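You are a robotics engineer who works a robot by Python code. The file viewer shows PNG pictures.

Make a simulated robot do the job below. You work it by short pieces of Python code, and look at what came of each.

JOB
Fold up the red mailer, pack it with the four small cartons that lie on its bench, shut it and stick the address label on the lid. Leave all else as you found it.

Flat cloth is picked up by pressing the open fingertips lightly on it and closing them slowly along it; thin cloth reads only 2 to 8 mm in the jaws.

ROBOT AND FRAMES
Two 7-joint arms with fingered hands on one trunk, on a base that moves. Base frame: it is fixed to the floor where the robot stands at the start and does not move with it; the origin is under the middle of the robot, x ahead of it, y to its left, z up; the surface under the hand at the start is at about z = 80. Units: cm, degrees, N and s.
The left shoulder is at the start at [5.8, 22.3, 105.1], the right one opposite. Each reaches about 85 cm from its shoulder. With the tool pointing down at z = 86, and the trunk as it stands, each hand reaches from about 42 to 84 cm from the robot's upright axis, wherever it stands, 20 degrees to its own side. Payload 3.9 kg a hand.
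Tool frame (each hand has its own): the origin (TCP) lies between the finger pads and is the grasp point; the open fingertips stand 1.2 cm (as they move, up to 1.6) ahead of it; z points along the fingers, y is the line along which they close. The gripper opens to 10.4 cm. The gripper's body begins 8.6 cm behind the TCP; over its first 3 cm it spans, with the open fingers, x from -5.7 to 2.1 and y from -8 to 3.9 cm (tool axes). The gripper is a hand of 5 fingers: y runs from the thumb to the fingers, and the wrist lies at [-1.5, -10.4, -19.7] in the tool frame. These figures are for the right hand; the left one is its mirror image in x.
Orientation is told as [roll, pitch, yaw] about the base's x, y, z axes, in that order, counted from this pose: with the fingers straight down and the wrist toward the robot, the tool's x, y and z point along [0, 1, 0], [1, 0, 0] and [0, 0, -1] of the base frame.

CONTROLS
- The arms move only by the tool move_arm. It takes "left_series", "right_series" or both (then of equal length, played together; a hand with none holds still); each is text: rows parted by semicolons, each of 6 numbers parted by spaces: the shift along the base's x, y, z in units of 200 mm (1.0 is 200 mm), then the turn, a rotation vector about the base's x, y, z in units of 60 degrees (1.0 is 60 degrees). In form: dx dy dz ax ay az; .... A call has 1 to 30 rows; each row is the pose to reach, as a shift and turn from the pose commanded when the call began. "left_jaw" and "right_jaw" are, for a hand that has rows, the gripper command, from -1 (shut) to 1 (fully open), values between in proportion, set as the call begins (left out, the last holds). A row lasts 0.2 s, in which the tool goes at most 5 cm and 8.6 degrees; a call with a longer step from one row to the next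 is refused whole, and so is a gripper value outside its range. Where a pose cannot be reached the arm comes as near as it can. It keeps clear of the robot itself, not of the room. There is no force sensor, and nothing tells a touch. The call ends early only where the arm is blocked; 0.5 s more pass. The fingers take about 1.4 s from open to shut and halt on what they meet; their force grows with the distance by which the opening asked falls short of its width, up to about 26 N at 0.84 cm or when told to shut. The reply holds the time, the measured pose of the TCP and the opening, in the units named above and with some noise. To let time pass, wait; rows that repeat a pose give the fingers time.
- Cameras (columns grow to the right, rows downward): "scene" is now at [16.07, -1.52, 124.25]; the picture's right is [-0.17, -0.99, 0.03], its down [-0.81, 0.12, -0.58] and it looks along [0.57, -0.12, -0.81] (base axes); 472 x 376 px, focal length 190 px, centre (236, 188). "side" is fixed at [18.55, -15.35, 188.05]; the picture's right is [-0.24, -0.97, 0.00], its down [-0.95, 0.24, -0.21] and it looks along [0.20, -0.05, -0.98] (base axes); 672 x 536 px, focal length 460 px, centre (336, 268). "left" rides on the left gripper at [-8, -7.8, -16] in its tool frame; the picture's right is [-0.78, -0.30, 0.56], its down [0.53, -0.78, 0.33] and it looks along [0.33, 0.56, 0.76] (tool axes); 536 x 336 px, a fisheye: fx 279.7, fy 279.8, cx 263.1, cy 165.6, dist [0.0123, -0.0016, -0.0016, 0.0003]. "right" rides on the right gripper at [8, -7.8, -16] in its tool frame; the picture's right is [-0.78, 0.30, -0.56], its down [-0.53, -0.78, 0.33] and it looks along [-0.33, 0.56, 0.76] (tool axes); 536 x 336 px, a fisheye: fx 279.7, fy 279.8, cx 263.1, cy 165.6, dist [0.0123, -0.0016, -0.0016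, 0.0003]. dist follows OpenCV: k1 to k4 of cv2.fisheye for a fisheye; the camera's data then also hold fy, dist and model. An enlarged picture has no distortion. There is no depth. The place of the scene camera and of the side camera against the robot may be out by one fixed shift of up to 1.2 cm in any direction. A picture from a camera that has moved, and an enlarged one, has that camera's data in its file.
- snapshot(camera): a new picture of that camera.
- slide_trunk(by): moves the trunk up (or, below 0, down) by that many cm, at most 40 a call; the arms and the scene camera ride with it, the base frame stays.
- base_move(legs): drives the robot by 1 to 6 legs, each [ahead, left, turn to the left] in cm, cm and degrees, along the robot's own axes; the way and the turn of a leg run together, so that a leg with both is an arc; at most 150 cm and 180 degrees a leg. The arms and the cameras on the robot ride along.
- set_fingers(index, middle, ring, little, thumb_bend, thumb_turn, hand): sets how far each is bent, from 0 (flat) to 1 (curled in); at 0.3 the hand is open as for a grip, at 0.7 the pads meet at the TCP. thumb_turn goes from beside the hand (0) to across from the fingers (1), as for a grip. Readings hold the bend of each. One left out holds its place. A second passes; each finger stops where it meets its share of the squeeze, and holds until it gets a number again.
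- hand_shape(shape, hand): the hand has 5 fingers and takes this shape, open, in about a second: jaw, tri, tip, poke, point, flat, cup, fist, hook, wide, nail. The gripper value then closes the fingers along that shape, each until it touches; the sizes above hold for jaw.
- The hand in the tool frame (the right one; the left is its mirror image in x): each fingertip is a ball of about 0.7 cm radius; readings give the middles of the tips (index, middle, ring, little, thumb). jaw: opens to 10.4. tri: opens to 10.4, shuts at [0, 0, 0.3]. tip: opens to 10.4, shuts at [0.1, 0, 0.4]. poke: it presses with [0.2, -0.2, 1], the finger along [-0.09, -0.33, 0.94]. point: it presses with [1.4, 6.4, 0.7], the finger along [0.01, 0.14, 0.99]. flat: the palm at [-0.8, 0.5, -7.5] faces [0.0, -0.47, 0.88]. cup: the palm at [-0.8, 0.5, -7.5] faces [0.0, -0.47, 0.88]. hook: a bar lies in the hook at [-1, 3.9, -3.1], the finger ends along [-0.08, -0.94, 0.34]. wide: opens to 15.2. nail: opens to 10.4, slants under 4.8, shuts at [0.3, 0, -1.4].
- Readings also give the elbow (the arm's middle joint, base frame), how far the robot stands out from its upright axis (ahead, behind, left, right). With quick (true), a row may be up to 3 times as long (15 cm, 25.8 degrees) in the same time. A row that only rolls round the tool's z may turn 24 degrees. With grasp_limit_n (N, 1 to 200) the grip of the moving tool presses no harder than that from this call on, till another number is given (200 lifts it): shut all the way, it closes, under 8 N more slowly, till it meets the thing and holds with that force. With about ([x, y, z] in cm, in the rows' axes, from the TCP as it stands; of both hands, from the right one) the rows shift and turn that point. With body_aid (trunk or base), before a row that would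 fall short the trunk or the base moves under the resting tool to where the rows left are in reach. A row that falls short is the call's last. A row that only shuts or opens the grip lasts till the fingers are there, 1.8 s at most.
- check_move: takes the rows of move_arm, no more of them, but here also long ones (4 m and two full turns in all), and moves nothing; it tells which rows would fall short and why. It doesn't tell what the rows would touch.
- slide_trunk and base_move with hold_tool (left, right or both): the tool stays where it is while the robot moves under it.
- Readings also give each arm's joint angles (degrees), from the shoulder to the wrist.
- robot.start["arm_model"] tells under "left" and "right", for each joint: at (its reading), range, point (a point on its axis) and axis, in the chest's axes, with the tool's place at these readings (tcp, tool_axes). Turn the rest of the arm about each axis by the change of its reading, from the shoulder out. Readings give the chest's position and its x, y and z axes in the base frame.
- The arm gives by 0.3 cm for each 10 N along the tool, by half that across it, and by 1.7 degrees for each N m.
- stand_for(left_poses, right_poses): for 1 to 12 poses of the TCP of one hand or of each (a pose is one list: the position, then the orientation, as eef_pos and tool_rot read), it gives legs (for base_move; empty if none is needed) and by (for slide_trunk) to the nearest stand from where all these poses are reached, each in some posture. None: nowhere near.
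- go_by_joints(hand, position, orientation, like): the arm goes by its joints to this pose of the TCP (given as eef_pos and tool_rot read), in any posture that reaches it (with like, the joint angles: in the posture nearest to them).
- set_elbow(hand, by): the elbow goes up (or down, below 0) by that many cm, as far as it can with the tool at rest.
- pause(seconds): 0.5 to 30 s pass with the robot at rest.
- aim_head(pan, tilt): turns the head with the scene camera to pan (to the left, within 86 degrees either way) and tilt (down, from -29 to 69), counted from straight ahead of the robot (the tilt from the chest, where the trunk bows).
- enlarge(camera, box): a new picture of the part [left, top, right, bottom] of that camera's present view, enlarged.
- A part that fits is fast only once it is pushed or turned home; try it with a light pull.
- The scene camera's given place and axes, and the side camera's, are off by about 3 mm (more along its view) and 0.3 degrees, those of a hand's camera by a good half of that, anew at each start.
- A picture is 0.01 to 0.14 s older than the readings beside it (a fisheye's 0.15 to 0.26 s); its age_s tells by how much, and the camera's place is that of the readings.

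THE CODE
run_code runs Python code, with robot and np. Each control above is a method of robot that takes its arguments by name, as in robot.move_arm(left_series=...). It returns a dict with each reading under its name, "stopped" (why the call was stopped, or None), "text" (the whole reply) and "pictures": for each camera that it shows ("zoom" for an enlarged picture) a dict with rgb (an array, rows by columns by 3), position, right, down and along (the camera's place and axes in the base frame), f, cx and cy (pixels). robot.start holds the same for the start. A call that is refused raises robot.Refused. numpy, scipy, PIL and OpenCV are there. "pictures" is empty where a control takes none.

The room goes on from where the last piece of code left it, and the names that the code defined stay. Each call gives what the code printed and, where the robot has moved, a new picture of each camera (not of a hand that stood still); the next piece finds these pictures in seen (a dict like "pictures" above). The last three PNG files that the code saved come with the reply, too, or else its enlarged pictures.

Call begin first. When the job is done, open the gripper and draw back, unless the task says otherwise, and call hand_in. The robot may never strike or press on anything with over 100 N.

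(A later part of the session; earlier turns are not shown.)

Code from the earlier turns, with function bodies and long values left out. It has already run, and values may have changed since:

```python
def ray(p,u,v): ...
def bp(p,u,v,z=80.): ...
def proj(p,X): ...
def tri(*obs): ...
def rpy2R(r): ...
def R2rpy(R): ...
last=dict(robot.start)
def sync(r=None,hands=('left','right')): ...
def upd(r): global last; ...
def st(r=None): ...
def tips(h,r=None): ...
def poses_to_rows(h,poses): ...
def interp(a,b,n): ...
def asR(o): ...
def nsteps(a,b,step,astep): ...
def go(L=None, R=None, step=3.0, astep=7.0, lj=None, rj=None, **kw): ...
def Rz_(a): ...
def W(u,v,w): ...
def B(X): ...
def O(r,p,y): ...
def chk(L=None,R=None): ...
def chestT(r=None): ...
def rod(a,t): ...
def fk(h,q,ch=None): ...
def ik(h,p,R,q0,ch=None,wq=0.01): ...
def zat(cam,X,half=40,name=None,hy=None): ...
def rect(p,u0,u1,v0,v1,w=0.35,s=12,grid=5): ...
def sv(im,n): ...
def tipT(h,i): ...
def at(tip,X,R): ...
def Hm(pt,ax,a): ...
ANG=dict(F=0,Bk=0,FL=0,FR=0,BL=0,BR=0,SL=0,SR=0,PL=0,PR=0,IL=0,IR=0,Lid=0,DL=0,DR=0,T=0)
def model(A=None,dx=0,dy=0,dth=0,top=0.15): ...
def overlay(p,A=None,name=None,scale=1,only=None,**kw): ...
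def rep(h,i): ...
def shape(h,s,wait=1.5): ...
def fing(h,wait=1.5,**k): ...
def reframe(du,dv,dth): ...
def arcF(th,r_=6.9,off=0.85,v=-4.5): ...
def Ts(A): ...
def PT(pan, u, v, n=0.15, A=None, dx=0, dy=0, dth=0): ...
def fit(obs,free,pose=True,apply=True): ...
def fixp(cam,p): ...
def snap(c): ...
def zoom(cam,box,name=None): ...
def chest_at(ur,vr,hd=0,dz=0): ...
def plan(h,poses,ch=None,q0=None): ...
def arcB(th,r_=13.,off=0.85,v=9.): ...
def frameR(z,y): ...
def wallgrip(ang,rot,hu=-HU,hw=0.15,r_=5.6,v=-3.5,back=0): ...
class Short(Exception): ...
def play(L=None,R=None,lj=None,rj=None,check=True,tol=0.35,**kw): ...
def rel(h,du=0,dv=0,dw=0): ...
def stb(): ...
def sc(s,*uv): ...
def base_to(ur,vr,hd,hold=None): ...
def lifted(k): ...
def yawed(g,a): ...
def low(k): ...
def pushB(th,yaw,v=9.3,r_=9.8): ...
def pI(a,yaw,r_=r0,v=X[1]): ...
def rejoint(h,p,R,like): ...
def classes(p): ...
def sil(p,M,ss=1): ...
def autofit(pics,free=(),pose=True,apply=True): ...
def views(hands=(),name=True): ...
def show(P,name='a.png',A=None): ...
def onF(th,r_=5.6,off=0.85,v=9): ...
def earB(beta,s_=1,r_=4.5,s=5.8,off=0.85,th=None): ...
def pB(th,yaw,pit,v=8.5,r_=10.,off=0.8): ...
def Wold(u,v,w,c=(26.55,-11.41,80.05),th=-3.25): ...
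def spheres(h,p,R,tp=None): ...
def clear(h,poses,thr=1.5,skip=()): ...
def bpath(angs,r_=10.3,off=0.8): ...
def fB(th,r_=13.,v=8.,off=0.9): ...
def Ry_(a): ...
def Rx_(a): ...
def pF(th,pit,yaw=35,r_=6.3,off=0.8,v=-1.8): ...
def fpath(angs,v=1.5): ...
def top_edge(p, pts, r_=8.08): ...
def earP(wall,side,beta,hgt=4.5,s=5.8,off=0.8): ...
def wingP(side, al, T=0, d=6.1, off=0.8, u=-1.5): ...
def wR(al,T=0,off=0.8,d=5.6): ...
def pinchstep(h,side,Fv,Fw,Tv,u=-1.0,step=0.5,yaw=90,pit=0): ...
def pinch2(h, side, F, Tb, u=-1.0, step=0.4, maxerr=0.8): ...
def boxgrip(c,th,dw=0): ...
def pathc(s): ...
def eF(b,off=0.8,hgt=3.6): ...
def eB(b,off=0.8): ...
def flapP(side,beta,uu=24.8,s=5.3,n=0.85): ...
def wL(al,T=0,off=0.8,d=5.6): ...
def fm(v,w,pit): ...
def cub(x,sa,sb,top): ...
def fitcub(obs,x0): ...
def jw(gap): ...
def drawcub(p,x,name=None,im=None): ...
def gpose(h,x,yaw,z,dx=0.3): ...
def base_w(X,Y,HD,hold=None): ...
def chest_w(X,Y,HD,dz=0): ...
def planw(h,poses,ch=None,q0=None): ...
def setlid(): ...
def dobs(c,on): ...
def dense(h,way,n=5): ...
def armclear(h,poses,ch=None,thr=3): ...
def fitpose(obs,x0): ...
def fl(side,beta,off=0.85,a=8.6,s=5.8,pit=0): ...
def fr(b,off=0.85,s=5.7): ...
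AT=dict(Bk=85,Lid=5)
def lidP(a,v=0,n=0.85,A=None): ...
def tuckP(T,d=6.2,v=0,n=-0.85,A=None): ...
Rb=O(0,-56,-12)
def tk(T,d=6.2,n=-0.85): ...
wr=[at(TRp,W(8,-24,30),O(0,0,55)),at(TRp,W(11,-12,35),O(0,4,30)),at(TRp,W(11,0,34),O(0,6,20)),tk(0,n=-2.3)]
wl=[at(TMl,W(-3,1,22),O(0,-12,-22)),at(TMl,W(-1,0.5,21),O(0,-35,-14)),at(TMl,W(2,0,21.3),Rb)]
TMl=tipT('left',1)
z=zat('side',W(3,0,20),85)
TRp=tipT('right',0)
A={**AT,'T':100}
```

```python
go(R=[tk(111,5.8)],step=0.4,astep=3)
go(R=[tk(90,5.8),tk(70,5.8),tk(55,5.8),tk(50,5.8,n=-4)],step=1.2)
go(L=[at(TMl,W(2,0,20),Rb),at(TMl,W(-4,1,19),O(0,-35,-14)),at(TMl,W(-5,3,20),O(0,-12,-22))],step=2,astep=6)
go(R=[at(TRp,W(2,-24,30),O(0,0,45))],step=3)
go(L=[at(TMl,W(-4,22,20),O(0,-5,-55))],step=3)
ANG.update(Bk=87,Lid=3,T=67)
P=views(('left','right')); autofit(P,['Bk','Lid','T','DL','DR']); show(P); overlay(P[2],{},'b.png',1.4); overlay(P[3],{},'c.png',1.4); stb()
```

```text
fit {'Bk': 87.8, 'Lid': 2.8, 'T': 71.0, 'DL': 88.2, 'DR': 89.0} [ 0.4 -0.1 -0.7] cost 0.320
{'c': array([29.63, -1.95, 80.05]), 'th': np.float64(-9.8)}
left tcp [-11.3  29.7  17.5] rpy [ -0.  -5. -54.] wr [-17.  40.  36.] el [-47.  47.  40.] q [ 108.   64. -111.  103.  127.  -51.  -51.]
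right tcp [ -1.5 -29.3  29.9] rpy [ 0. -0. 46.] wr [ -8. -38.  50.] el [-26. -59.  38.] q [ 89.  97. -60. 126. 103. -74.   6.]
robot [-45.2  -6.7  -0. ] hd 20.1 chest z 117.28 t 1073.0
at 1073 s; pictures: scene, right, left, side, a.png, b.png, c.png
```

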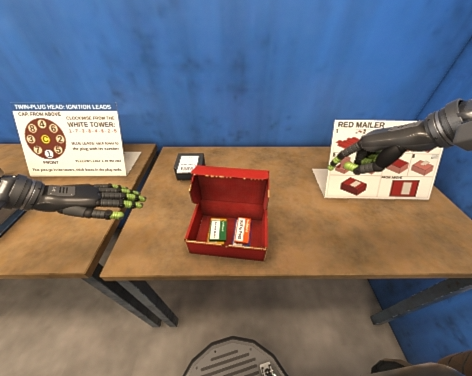

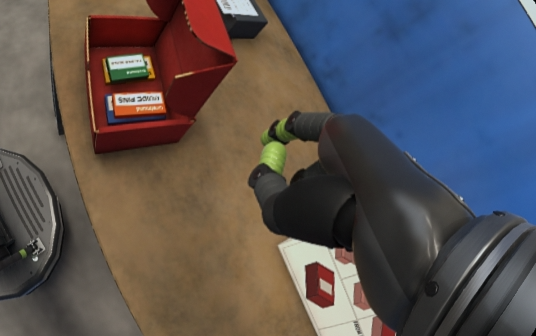

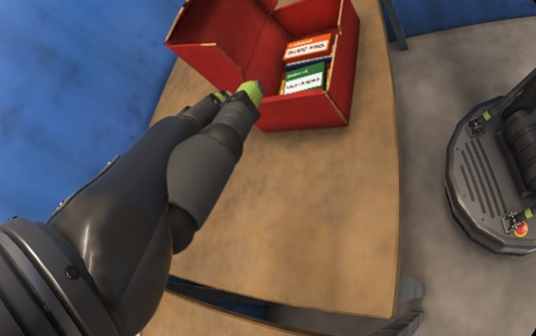

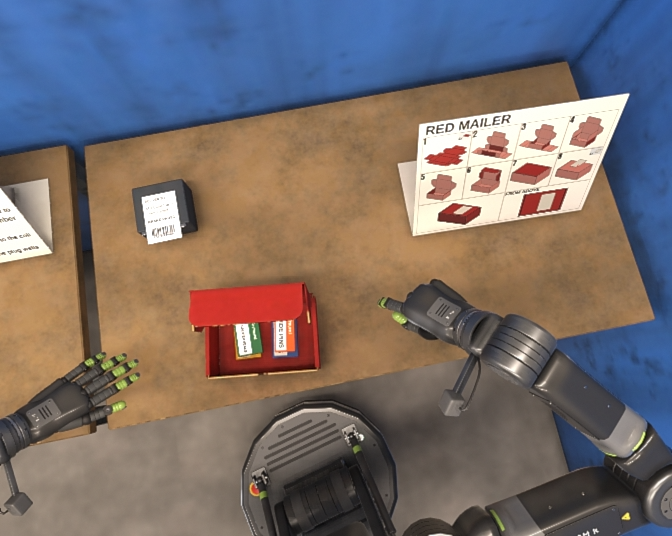

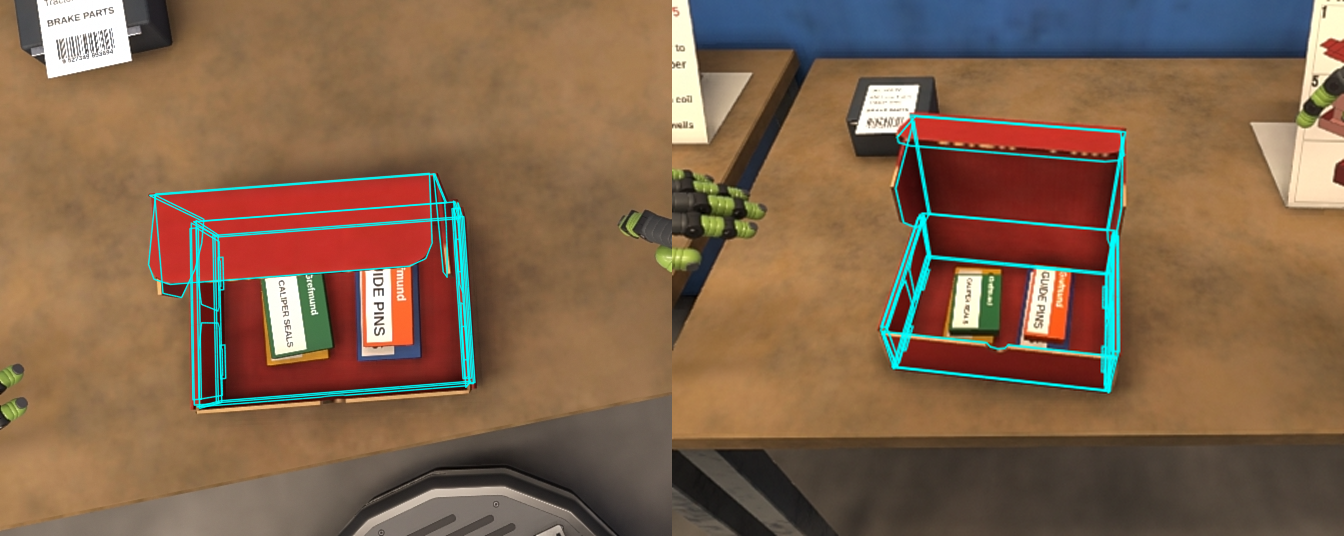

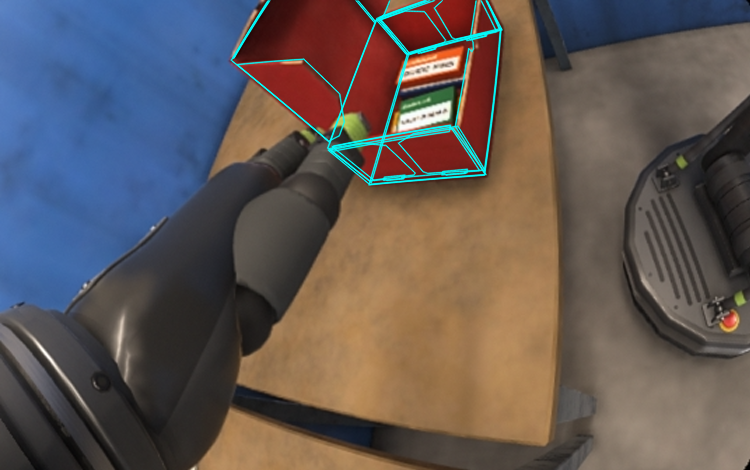

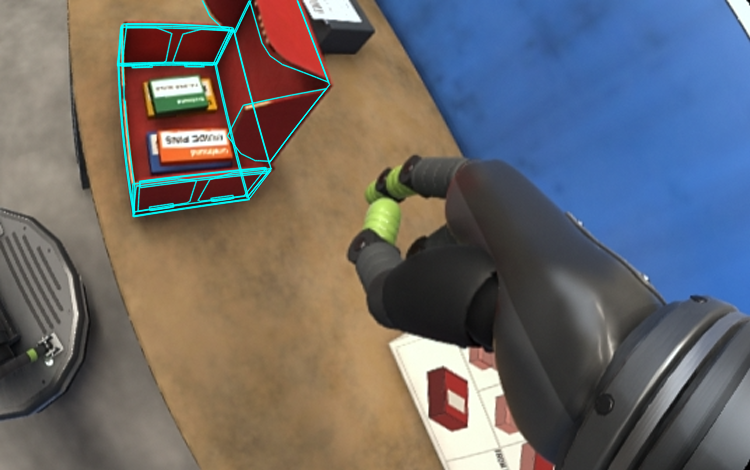

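```python
upd(robot.hand_shape(shape='point',hand='left')); upd(robot.pause(seconds=1.5))
upd(robot.set_fingers(hand='left',index=0.1)); upd(robot.set_fingers(hand='right',index=0.1)); upd(robot.pause(seconds=2))
base_to(-50,0,-12,'left'); upd(robot.aim_head(pan=10,tilt=42))
TLp=tipT('left',0); TRp=tipT('right',0); print(TLp,TRp)
BK=90.5
def AA(th,T=70): return dict(Bk=BK,Lid=180-BK-th,T=T)
def lc(th,a=11,off=0.85,v=7.0):
    return at(TLp,PT('Lid',15.9+a,v,n=-off,A=AA(th)),O(0,np.interp(th,[0,33,90],[22,14,2]),np.interp(th,[0,33,90],[-85,-90,-108])))
def tc(th,T,d=5.2,off=0.85,v=0):
    return at(TRp,PT('T',30.8+d,v,n=-off,A=AA(th,T)),O(0,5,15))
pl_=[at(TLp,W(12,20,21),O(0,0,-100)),lc(90,off=3),lc(90),lc(60),lc(33,8),lc(0,8)]
planw('left',pl_); chk(L=pl_)
pr_=[tc(33,70,off=4),tc(33,70),tc(33,104),tc(24,100)]
planw('right',pr_); chk(R=pr_)
```

```text
[]
left tcp [-11.6  29.8  17.5] rpy [ -0.  -5. -54.] wr [-18.  41.  36.] el [-44.  53.  32.] q [ 122.  109. -114.  125.  104.  -61.  -29.]
right tcp [-24.8 -42.5  29.8] rpy [ 0. -0. 14.] wr [-35. -46.  50.] el [-62. -54.  38.] q [ 91.  97. -62. 126. 103. -74.   6.]
robot [-50.3  -0.6  -0. ] hd -12.1 chest z 117.26 t 1087.3
[-1.    8.58 -1.31] [ 0.97  8.63 -1.28]
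tcp [ 49.  23. 100.] err 0.7 [  95.   34.  -93.   14.  128. -102. -104.] wr [ 53.  33. 120.] el [ 22.  31. 119.] sh [-10.  26. 117.]
tcp [46. 10. 98.] err 0.0 [ 94.  25. -93.  23. 128. -95. -97.] wr [ 52.  18. 118.] el [ 23.  26. 118.] sh [-10.  26. 117.]
tcp [44. 11. 98.] err 0.0 [ 94.  34. -93.  41. 128. -89. -89.] wr [ 50.  19. 118.] el [ 22.  31. 118.] sh [-10.  26. 117.]
tcp [37. 12. 98.] err 0.0 [ 98.  50. -97.  78. 120. -75. -63.] wr [ 41.  19. 119.] el [ 20.  40. 120.] sh [-10.  26. 117.]
tcp [35. 13. 94.] err 0.0 [  98.   54. -101.   89.  110.  -67.  -48.] wr [ 37.  18. 116.] el [ 19.  42. 119.] sh [-10.  26. 117.]
tcp [32. 13. 91.] err 0.0 [  98.   52. -106.   96.  101.  -66.  -33.] wr [ 34.  15. 113.] el [ 19.  41. 119.] sh [-10.  26. 117.]
left hand would fall short: row 1 (row 1: the arm is stretched; short by 0.5 cm and 1.0 degrees; another posture of the arm reaches the last pose; with body_aid the robot looks for a place from which the rows are in reach)
left fingertips at the last pose, as now bent (base frame): [[30.5, 5.1, 89.0], [33.1, 11.8, 96.6], [34.5, 11.8, 97.1], [35.8, 11.5, 97.6], [30.1, 9.8, 92.4]]
tcp [10. -2. 96.] err 0.0 [ 80.  17. -82. 131.  52. -97.  81.] wr [  1.  -4. 117.] el [  0. -34. 111.] sh [-26. -15. 117.]
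tcp [12. -2. 94.] err 0.0 [ 78.  18. -84. 127.  48. -93.  78.] wr [  3.  -4. 114.] el [ -1. -34. 110.] sh [-26. -15. 117.]
tcp [14. -2. 91.] err 0.0 [ 76.  18. -86. 123.  45. -89.  75.] wr [  5.  -5. 112.] el [ -1. -34. 109.] sh [-26. -15. 117.]
tcp [13. -2. 89.] err 0.0 [ 74.  19. -89. 123.  42. -88.  76.] wr [  5.  -5. 110.] el [ -1. -34. 107.] sh [-26. -15. 117.]
right hand would fall short: row 1 (row 1: joint 4 at its end (1 is at the shoulder); short by 24.4 cm and 3.0 degrees; another posture of the arm reaches the last pose; with body_aid the robot looks for a place from which the rows are in reach)
right fingertips at the last pose, as now bent (base frame): [[21.6, -0.8, 89.7], [13.0, -3.5, 94.9], [12.9, -5.1, 95.5], [13.0, -6.3, 95.9], [16.2, -0.5, 91.6]]
at 1089 s; pictures: scene, right, left, side
```

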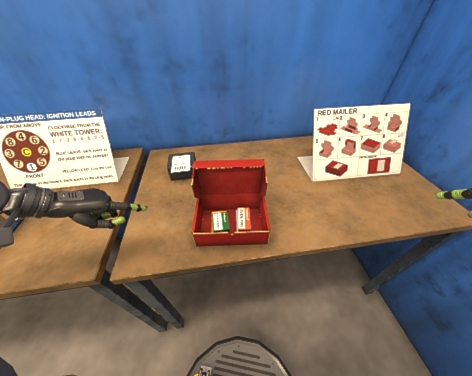

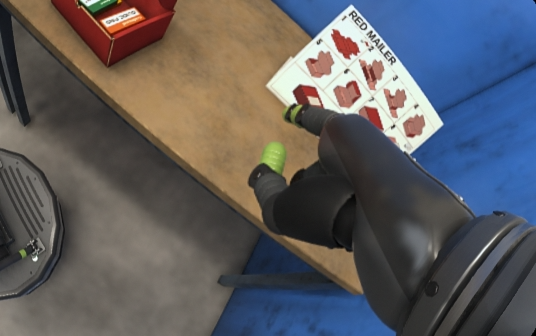

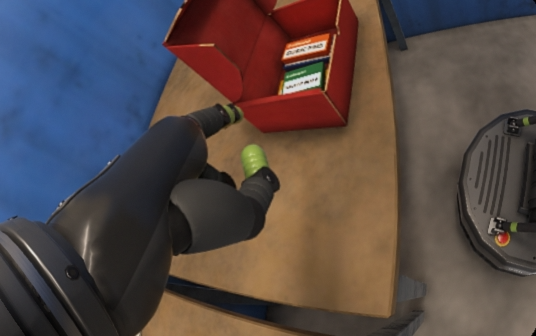

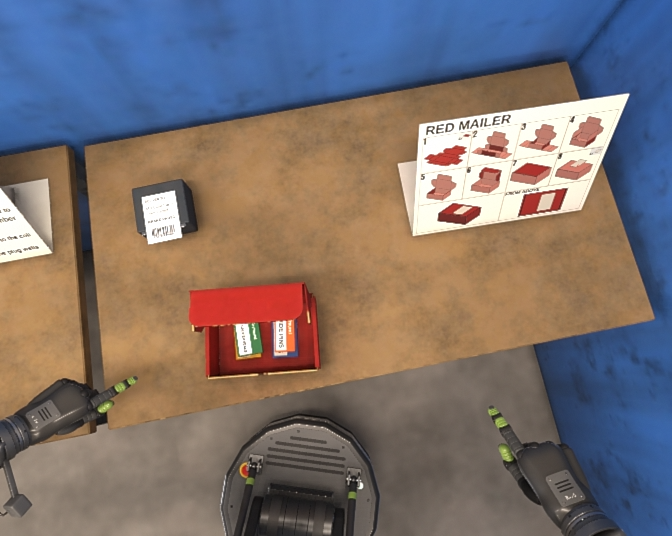

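```python
go(R=[at(TRp,W(-8,-34,26),O(0,0,25)),at(TRp,W(-8,-16,18),O(0,0,35))],step=3)
go(L=[at(TLp,W(3,20,21),O(0,0,-80)),at(TLp,W(10.5,15,20.5),O(0,2,-95)),lc(90,off=2.6)],step=2.5)
go(L=[lc(t) for t in (90,82,74,66)],step=0.5,astep=3); print(B(tips('left')[0]),B(PT('Lid',26.9,7,n=-0.85,A=AA(66))))
A=AA(66)
overlay(zat('scene',W(2,0,10),50),A,'a.png'); zat('right',W(5,-10.7,9),45,'b.png'); zat('left',W(5,10.7,9),60,'c.png');
```

```text
left off by [ 0.01  0.21 -0.3 ] 0.2
[ 4.12  7.16 18.47] [ 3.95  7.   18.72]
at 1100 s; pictures: scene, right, left, side, a.png, b.png, c.png
```

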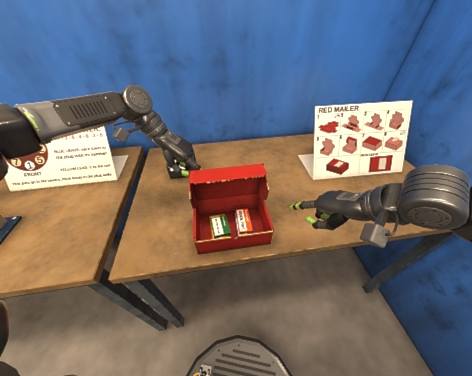

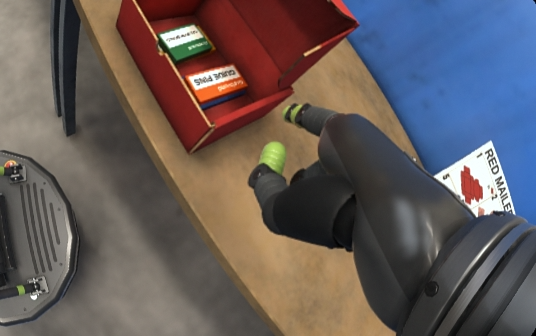

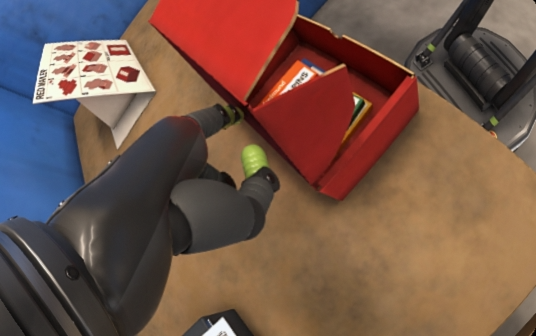

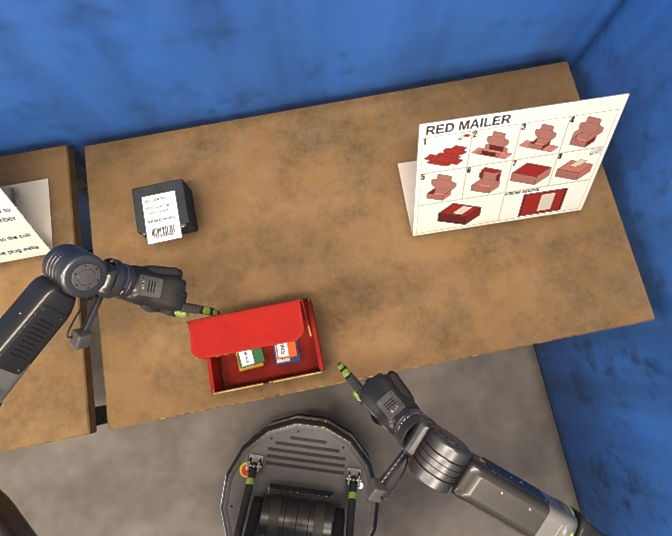

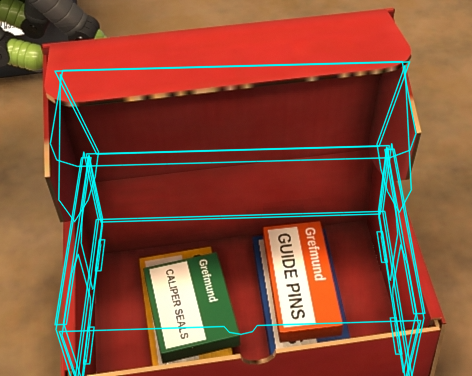

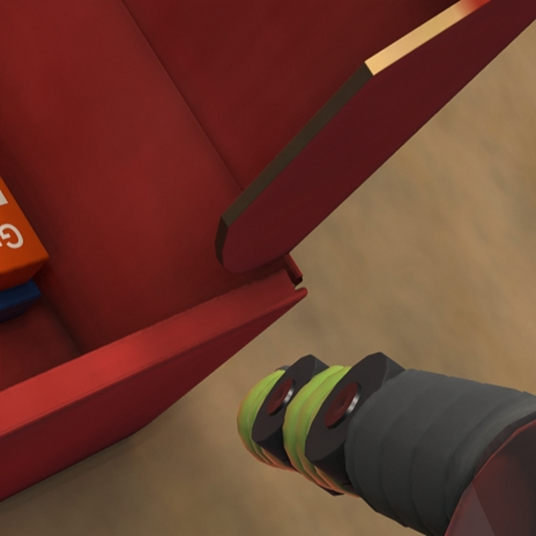

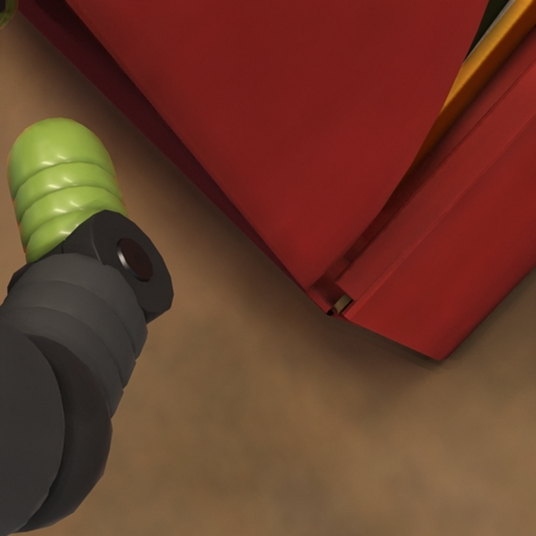

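```python
go(L=[lc(80),lc(90,off=3.0,v=8)],step=1.0)
reframe(-2.0,-0.6,6); ANG.update(Bk=89,Lid=4)
P=views(('left','right')); autofit(P,['Bk','Lid','T']); show(P); overlay(P[3],{},'c.png',1.4)
e0=np.array([15.6,-10.8,80.05]); nn=Rz_(-3.4)@np.array([1,0,0])
print('front corners from bench edge',[(W(-7.85,s*12,0)-e0)@nn for s in (1,-1)])
```

```text
{'c': array([27.56, -2.2 , 80.05]), 'th': np.float64(-3.8000000000000007)}
fit {'Bk': 91.5, 'Lid': 3.2, 'T': 72.0} [0.25 0.7  1.  ] cost 0.297
{'c': array([27.86, -1.52, 80.05]), 'th': np.float64(-2.8000000000000007)}
front corners from bench edge [np.float64(3.709296121571828), np.float64(3.9606189403617247)]
at 1102 s; pictures: scene, left, side, a.png, c.png
```

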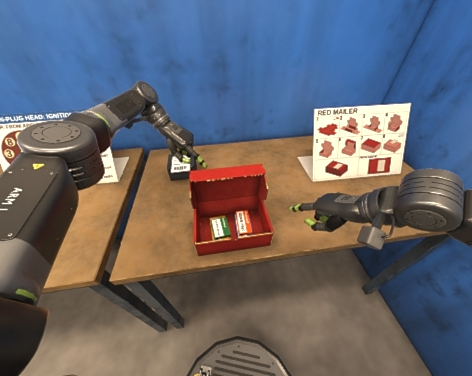

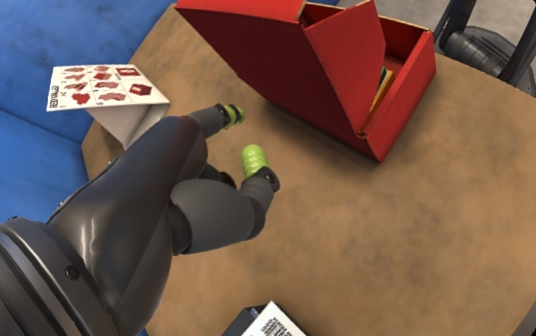

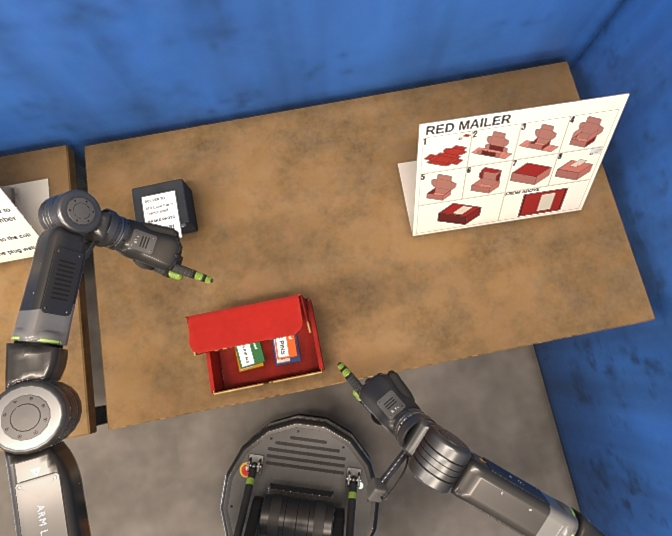

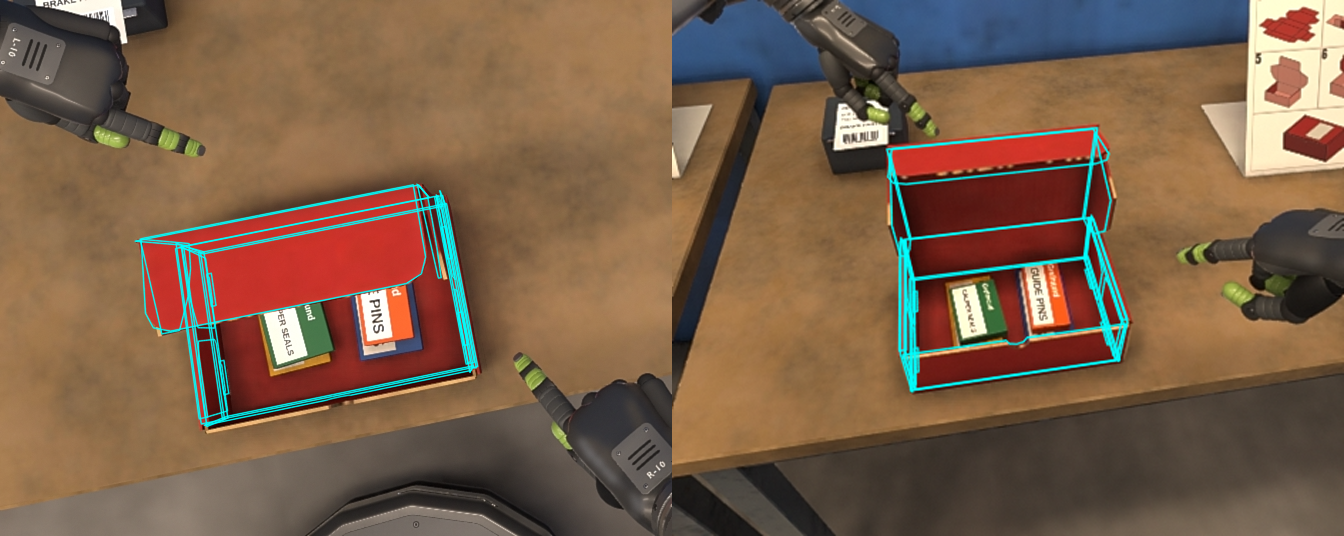

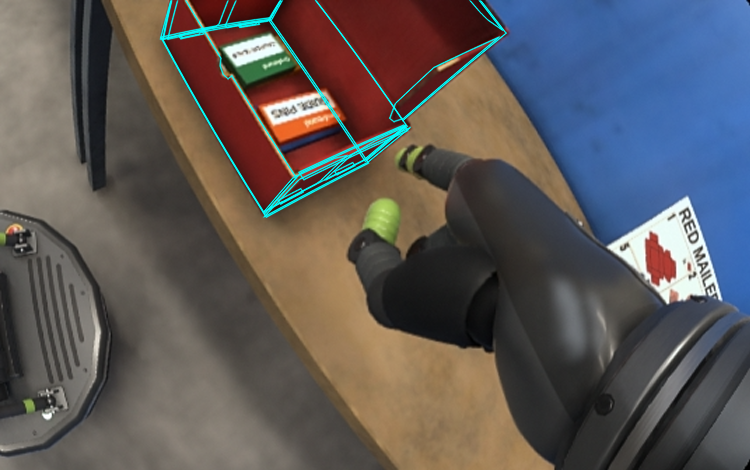

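```python
BK=91; ANG.update(Bk=91,Lid=3.7,T=72)
TRp=tipT('right',0); TLp=tipT('left',0)
def tc(th,T,d=5.2,off=0.85,v=0):
    return at(TRp,PT('T',30.8+d,v,n=-off,A=AA(th,T)),O(0,np.interp(th,[33,85],[5,16]),15))
go(R=[at(TRp,W(-7,-13,29),O(0,10,25)),tc(85,72,3,off=4.0)],step=2.5)
go(R=[tc(85,72,3,off=1.3)],step=1.0)
go(R=[tc(84,77,3),tc(78,77,3),tc(70,76,3),tc(62,75,3)],step=0.5,astep=3); print(B(tips('right')[0]),B(PT('T',33.8,0,n=-0.85,A=AA(62,75))))
A=AA(62,75)
overlay(zat('scene',W(2,0,10),50),A,'a.png'); overlay(snap('right'),A,'b.png',1.4); overlay(zat('left',W(3,8,10),100),A,'c.png');
```

```text
[-2.02 -0.16 22.24] [-2.53  0.   21.64]
at 1111 s; pictures: scene, right, side, a.png, b.png, c.png
```

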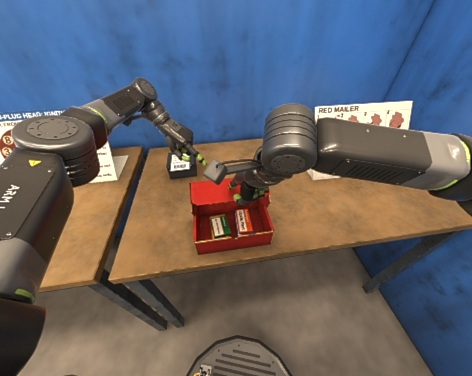

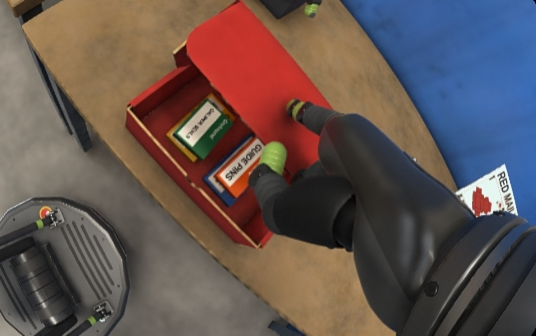

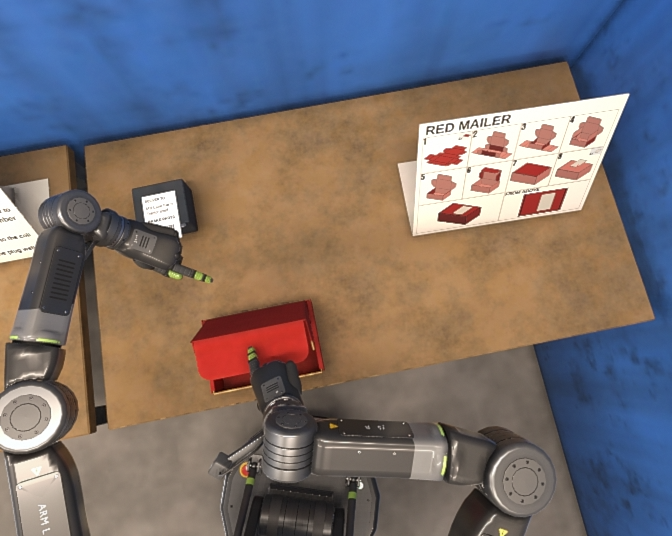

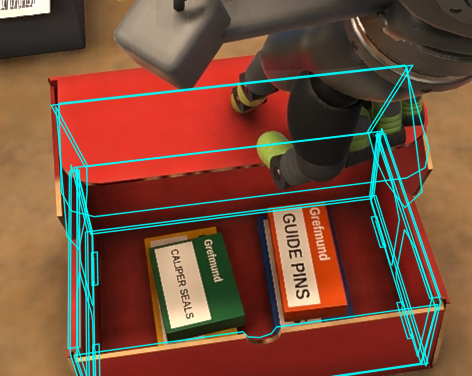

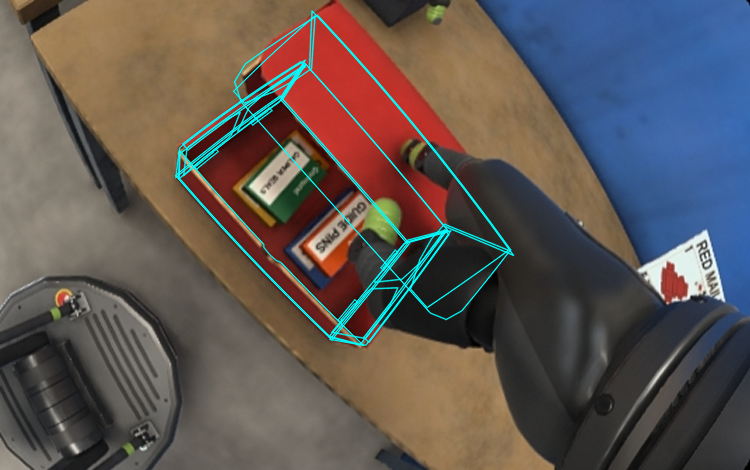

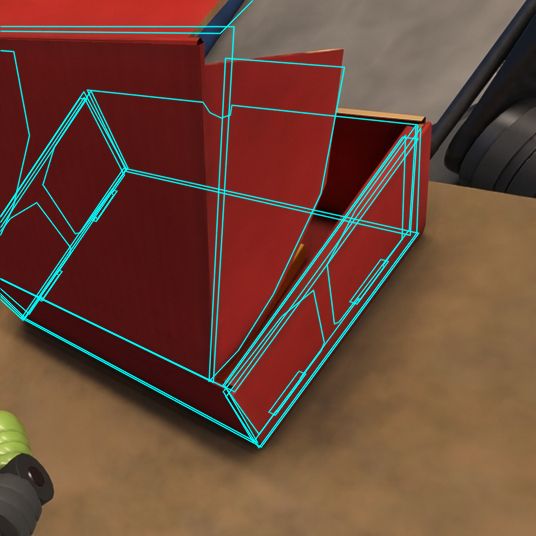

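```python
go(R=[tc(56,75,2.8),tc(50,75,2.6),tc(45,75,2.4)],step=0.5,astep=3); print(B(tips('right')[0]),B(PT('T',33.2,0,n=-0.85,A=AA(45,75))),last['right_bend'],last['right_fingertips'][0])
A=AA(50,72)
overlay(zat('scene',W(2,0,10),50),A,'a.png'); zat('side',W(0,0,10),75,'b.png'); overlay(zat('left',W(1,8,10),100),A,'c.png');
```

```text
[-4.84  0.04 18.97] [-5.46 -0.   18.4 ] [0.04, 1.0, 1.0, 1.0, 0.99, 0.87] [0.99, 9.15, -1.78]
at 1114 s; pictures: scene, right, side, a.png, b.png, c.png
```

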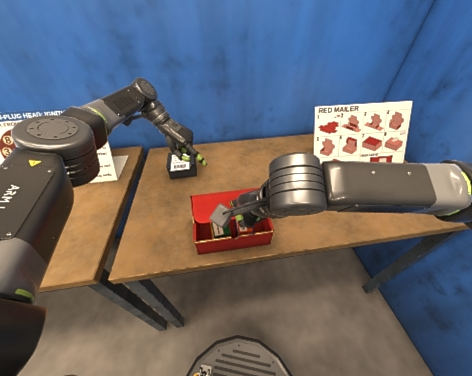

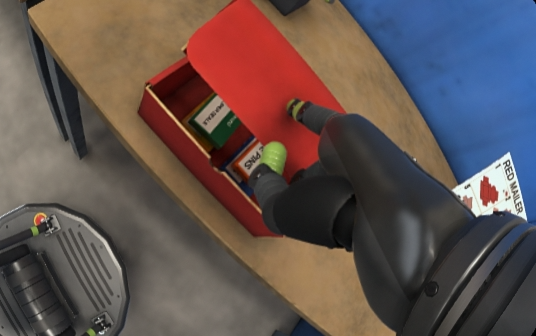

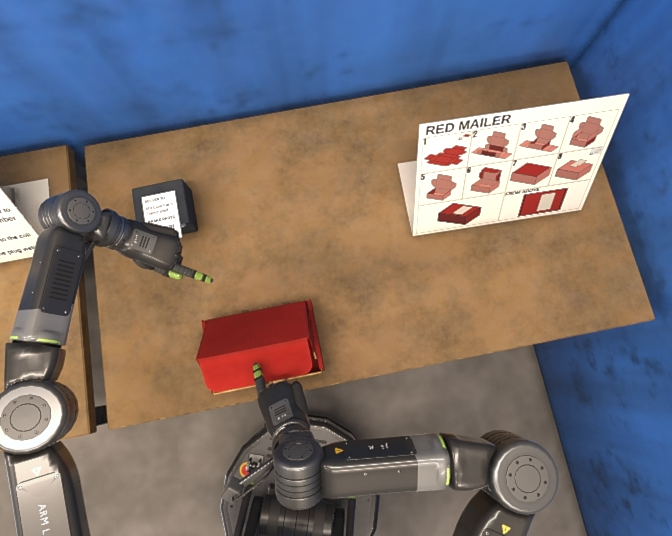

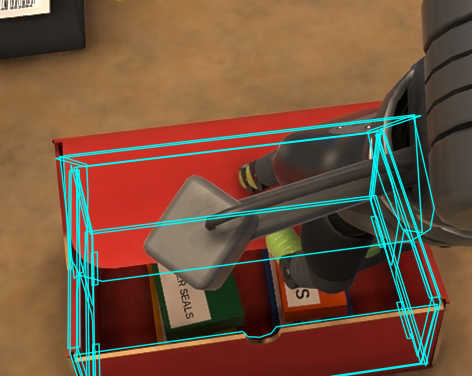

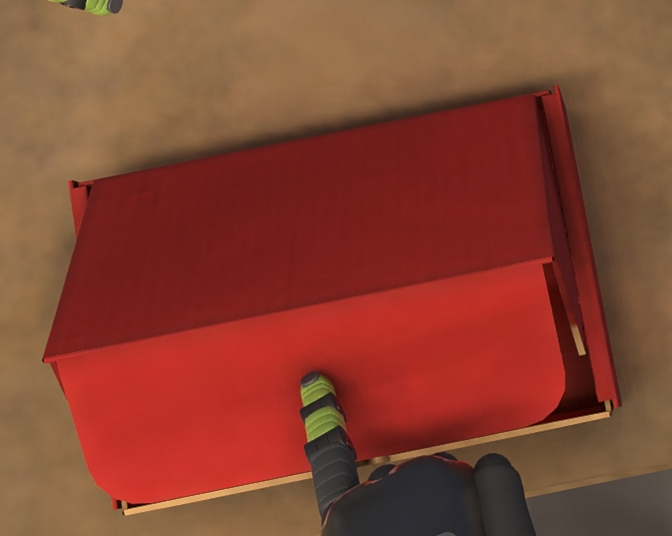

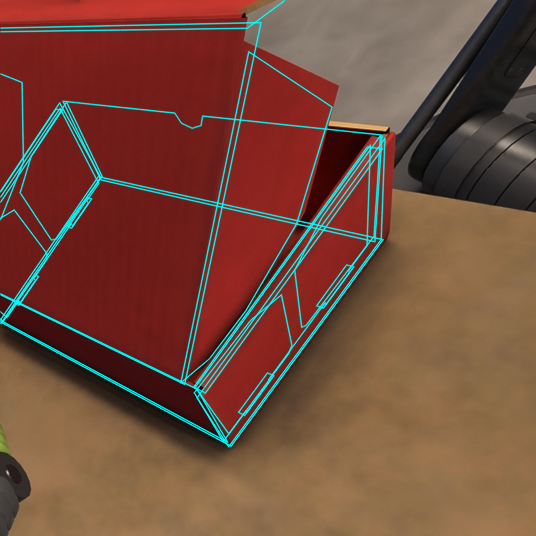

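```python
def lc(th,a=7.5,off=0.85,v=4.0):
    return at(TLp,PT('Lid',15.9+a,v,n=-off,A=AA(th)),O(0,np.interp(th,[0,33,55],[25,20,14]),np.interp(th,[0,33,55],[-88,-95,-102])))
go(L=[lc(54,off=4.5),lc(54,off=2.0)],step=1.5); go(L=[lc(53,off=0.85)],step=0.4)
go(L=[lc(47),lc(41),lc(35)],R=[tc(41,75,2.6),tc(37,75,3.0),tc(34,76,3.4)],step=0.4,astep=3)
print(B(tips('left')[0]),B(PT('Lid',23.4,4,n=-0.85,A=AA(35))),B(tips('right')[0]),B(PT('T',34.2,0,n=-0.85,A=AA(34,76))))
A=AA(37,74)
overlay(zat('scene',W(0,0,10),50),A,'a.png'); overlay(zat('side',W(0,0,10),75),A,'b.png'); overlay(snap('left'),A,'c.png',1.5);
```

```text
left off by [-0.08  0.21 -0.29] 0.4
[ 2.17  3.88 13.16] [ 1.92  4.   13.33] [-7.61  0.08 15.57] [-7.87  0.   15.02]
at 1120 s; pictures: scene, right, left, side, a.png, b.png, c.png
```

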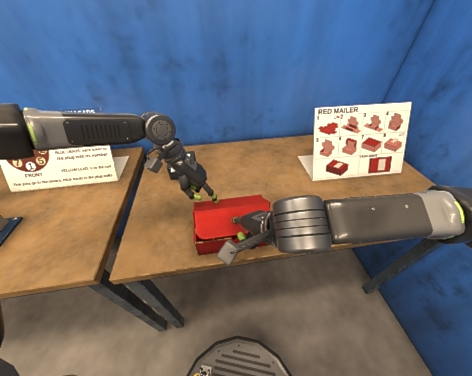

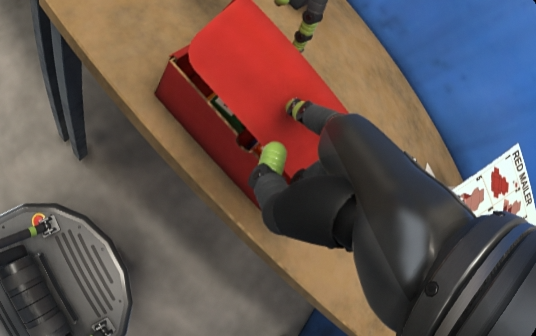

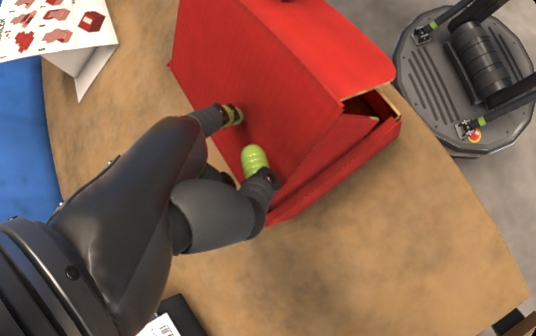

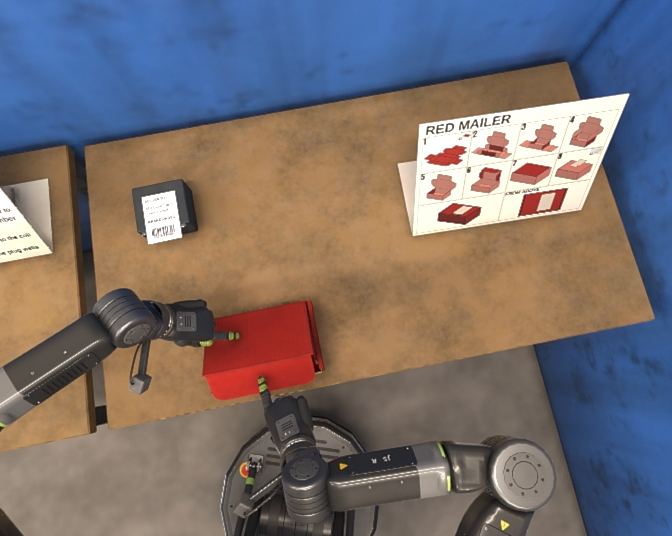

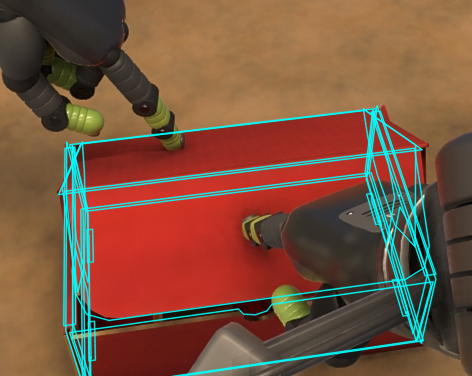

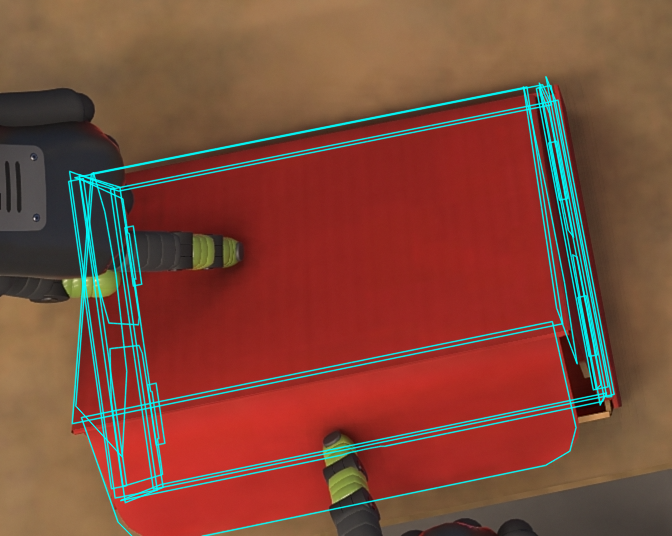

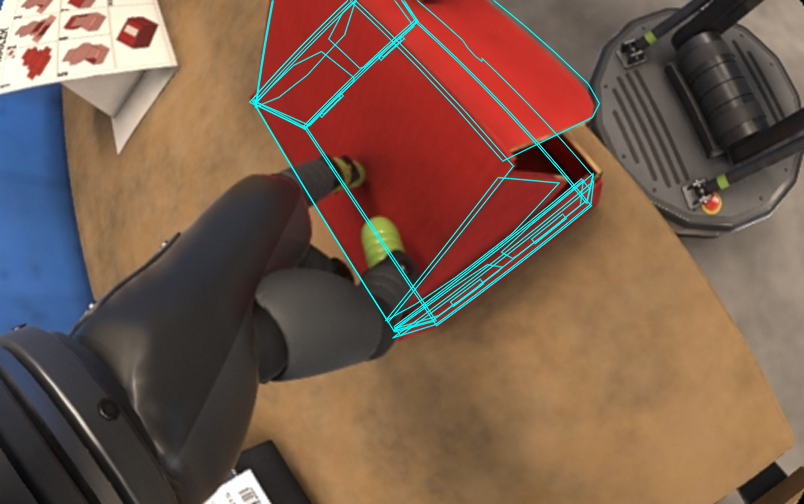

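```python
go(L=[lc(34),lc(33),lc(32.5)],R=[tc(34,86,4.0,off=0.6),tc(33,96,4.5,off=0.5),tc(32.5,104,4.8,off=0.5)],step=0.35,astep=3)
print(B(tips('left')[0]),B(tips('right')[0]),B(PT('T',35.6,0,n=-0.85,A=AA(32.5,104))))
A=AA(33,103)
overlay(zat('right',W(-7.7,5,9),90),A,'a.png'); zat('side',W(0,0,10),75,'b.png'); zat('left',W(-7,10,9),45,'c.png');
```

```text
[ 1.13  4.05 12.92] [-6.68  0.05 12.34] [-7.32  0.   12.05]
at 1123 s; pictures: scene, right, left, side, a.png, b.png, c.png
```

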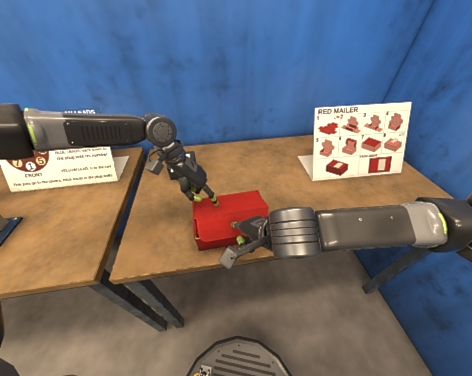

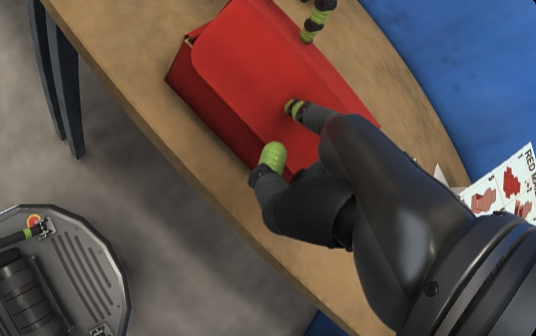

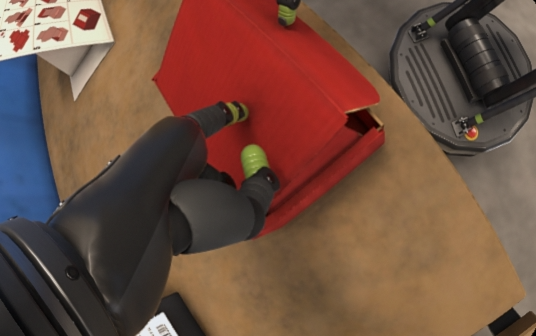

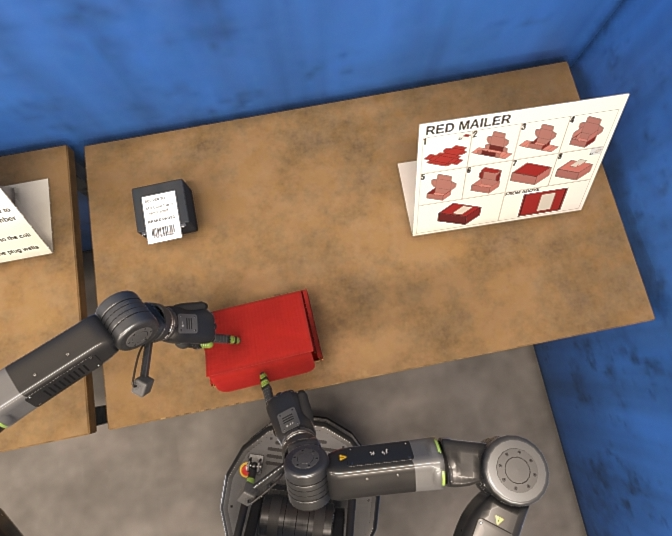

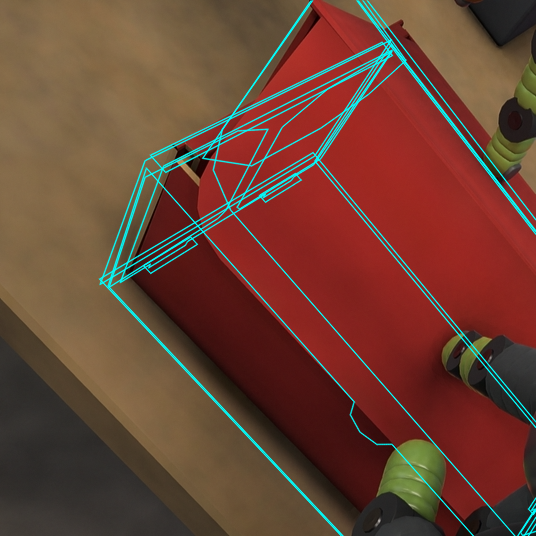

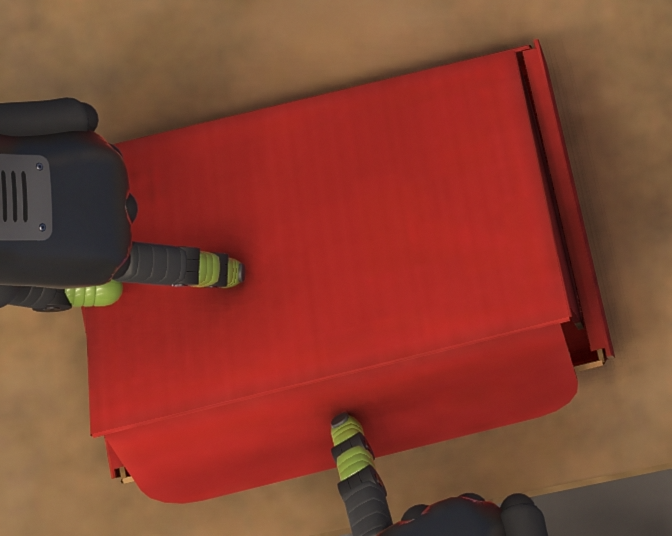

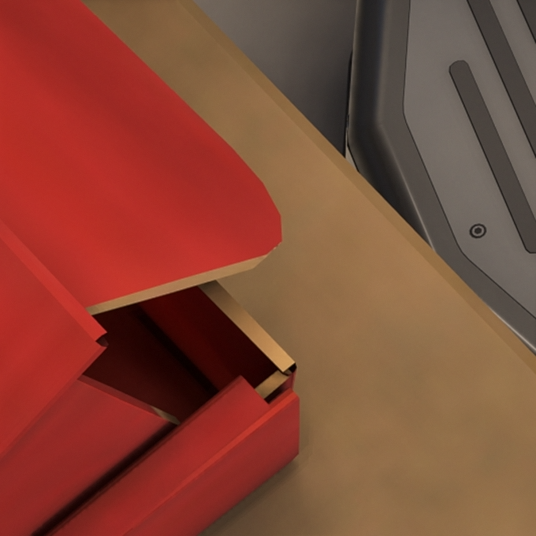

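```python
reframe(2.0,0.1,2.4)
go(L=[lc(30,9),lc(34,8.8),lc(42,8.5),lc(50,8.3)],R=[tc(29,76,4.0),tc(33,74,3.4),tc(39,75,2.8),tc(44,75,2.4)],step=0.4,astep=3)
go(L=[lc(56,8.3,off=2),at(TLp,W(9,16,22),O(0,10,-85))],step=1.2)
shape('left','jaw',1.5)
ANG.update(Bk=91,Lid=37,T=74,F=85)
z=zat('side',W(0,0,10),75); sv(z['rgb'],'a.png'); overlay(z,{},'b.png'); overlay(snap('left'),{},'c.png',1.5); stb()
```

```text
{'c': array([29.86, -1.52, 80.05]), 'th': np.float64(-0.4000000000000008)}
left jaw [0.31, 0.3, 0.3, 0.3, 0.33, 0.97] [[-0.56, 5.69, 0.37], [1.11, 5.87, 0.46], [2.86, 5.91, 0.03], [4.29, 5.72, -1.88], [0.01, -5.94, 0.18]]
left tcp [ 9.3 24.9 22. ] rpy [ -1.  10. -85.] wr [10. 32. 43.] el [-15.  49.  44.] q [ 119.   63. -117.   81.  124.  -72.  -52.]
right tcp [-14.   -3.3  18. ] rpy [ 0.  7. 15.] wr [-21.  -7.  39.] el [-31. -36.  37.] q [ 93.  23. -86. 119.  66. -79.  62.]
robot [-50.    7.2  -0. ] hd -21.5 chest z 116.97 t 1134.1
at 1134 s; pictures: scene, right, left, side, a.png, b.png, c.png
```

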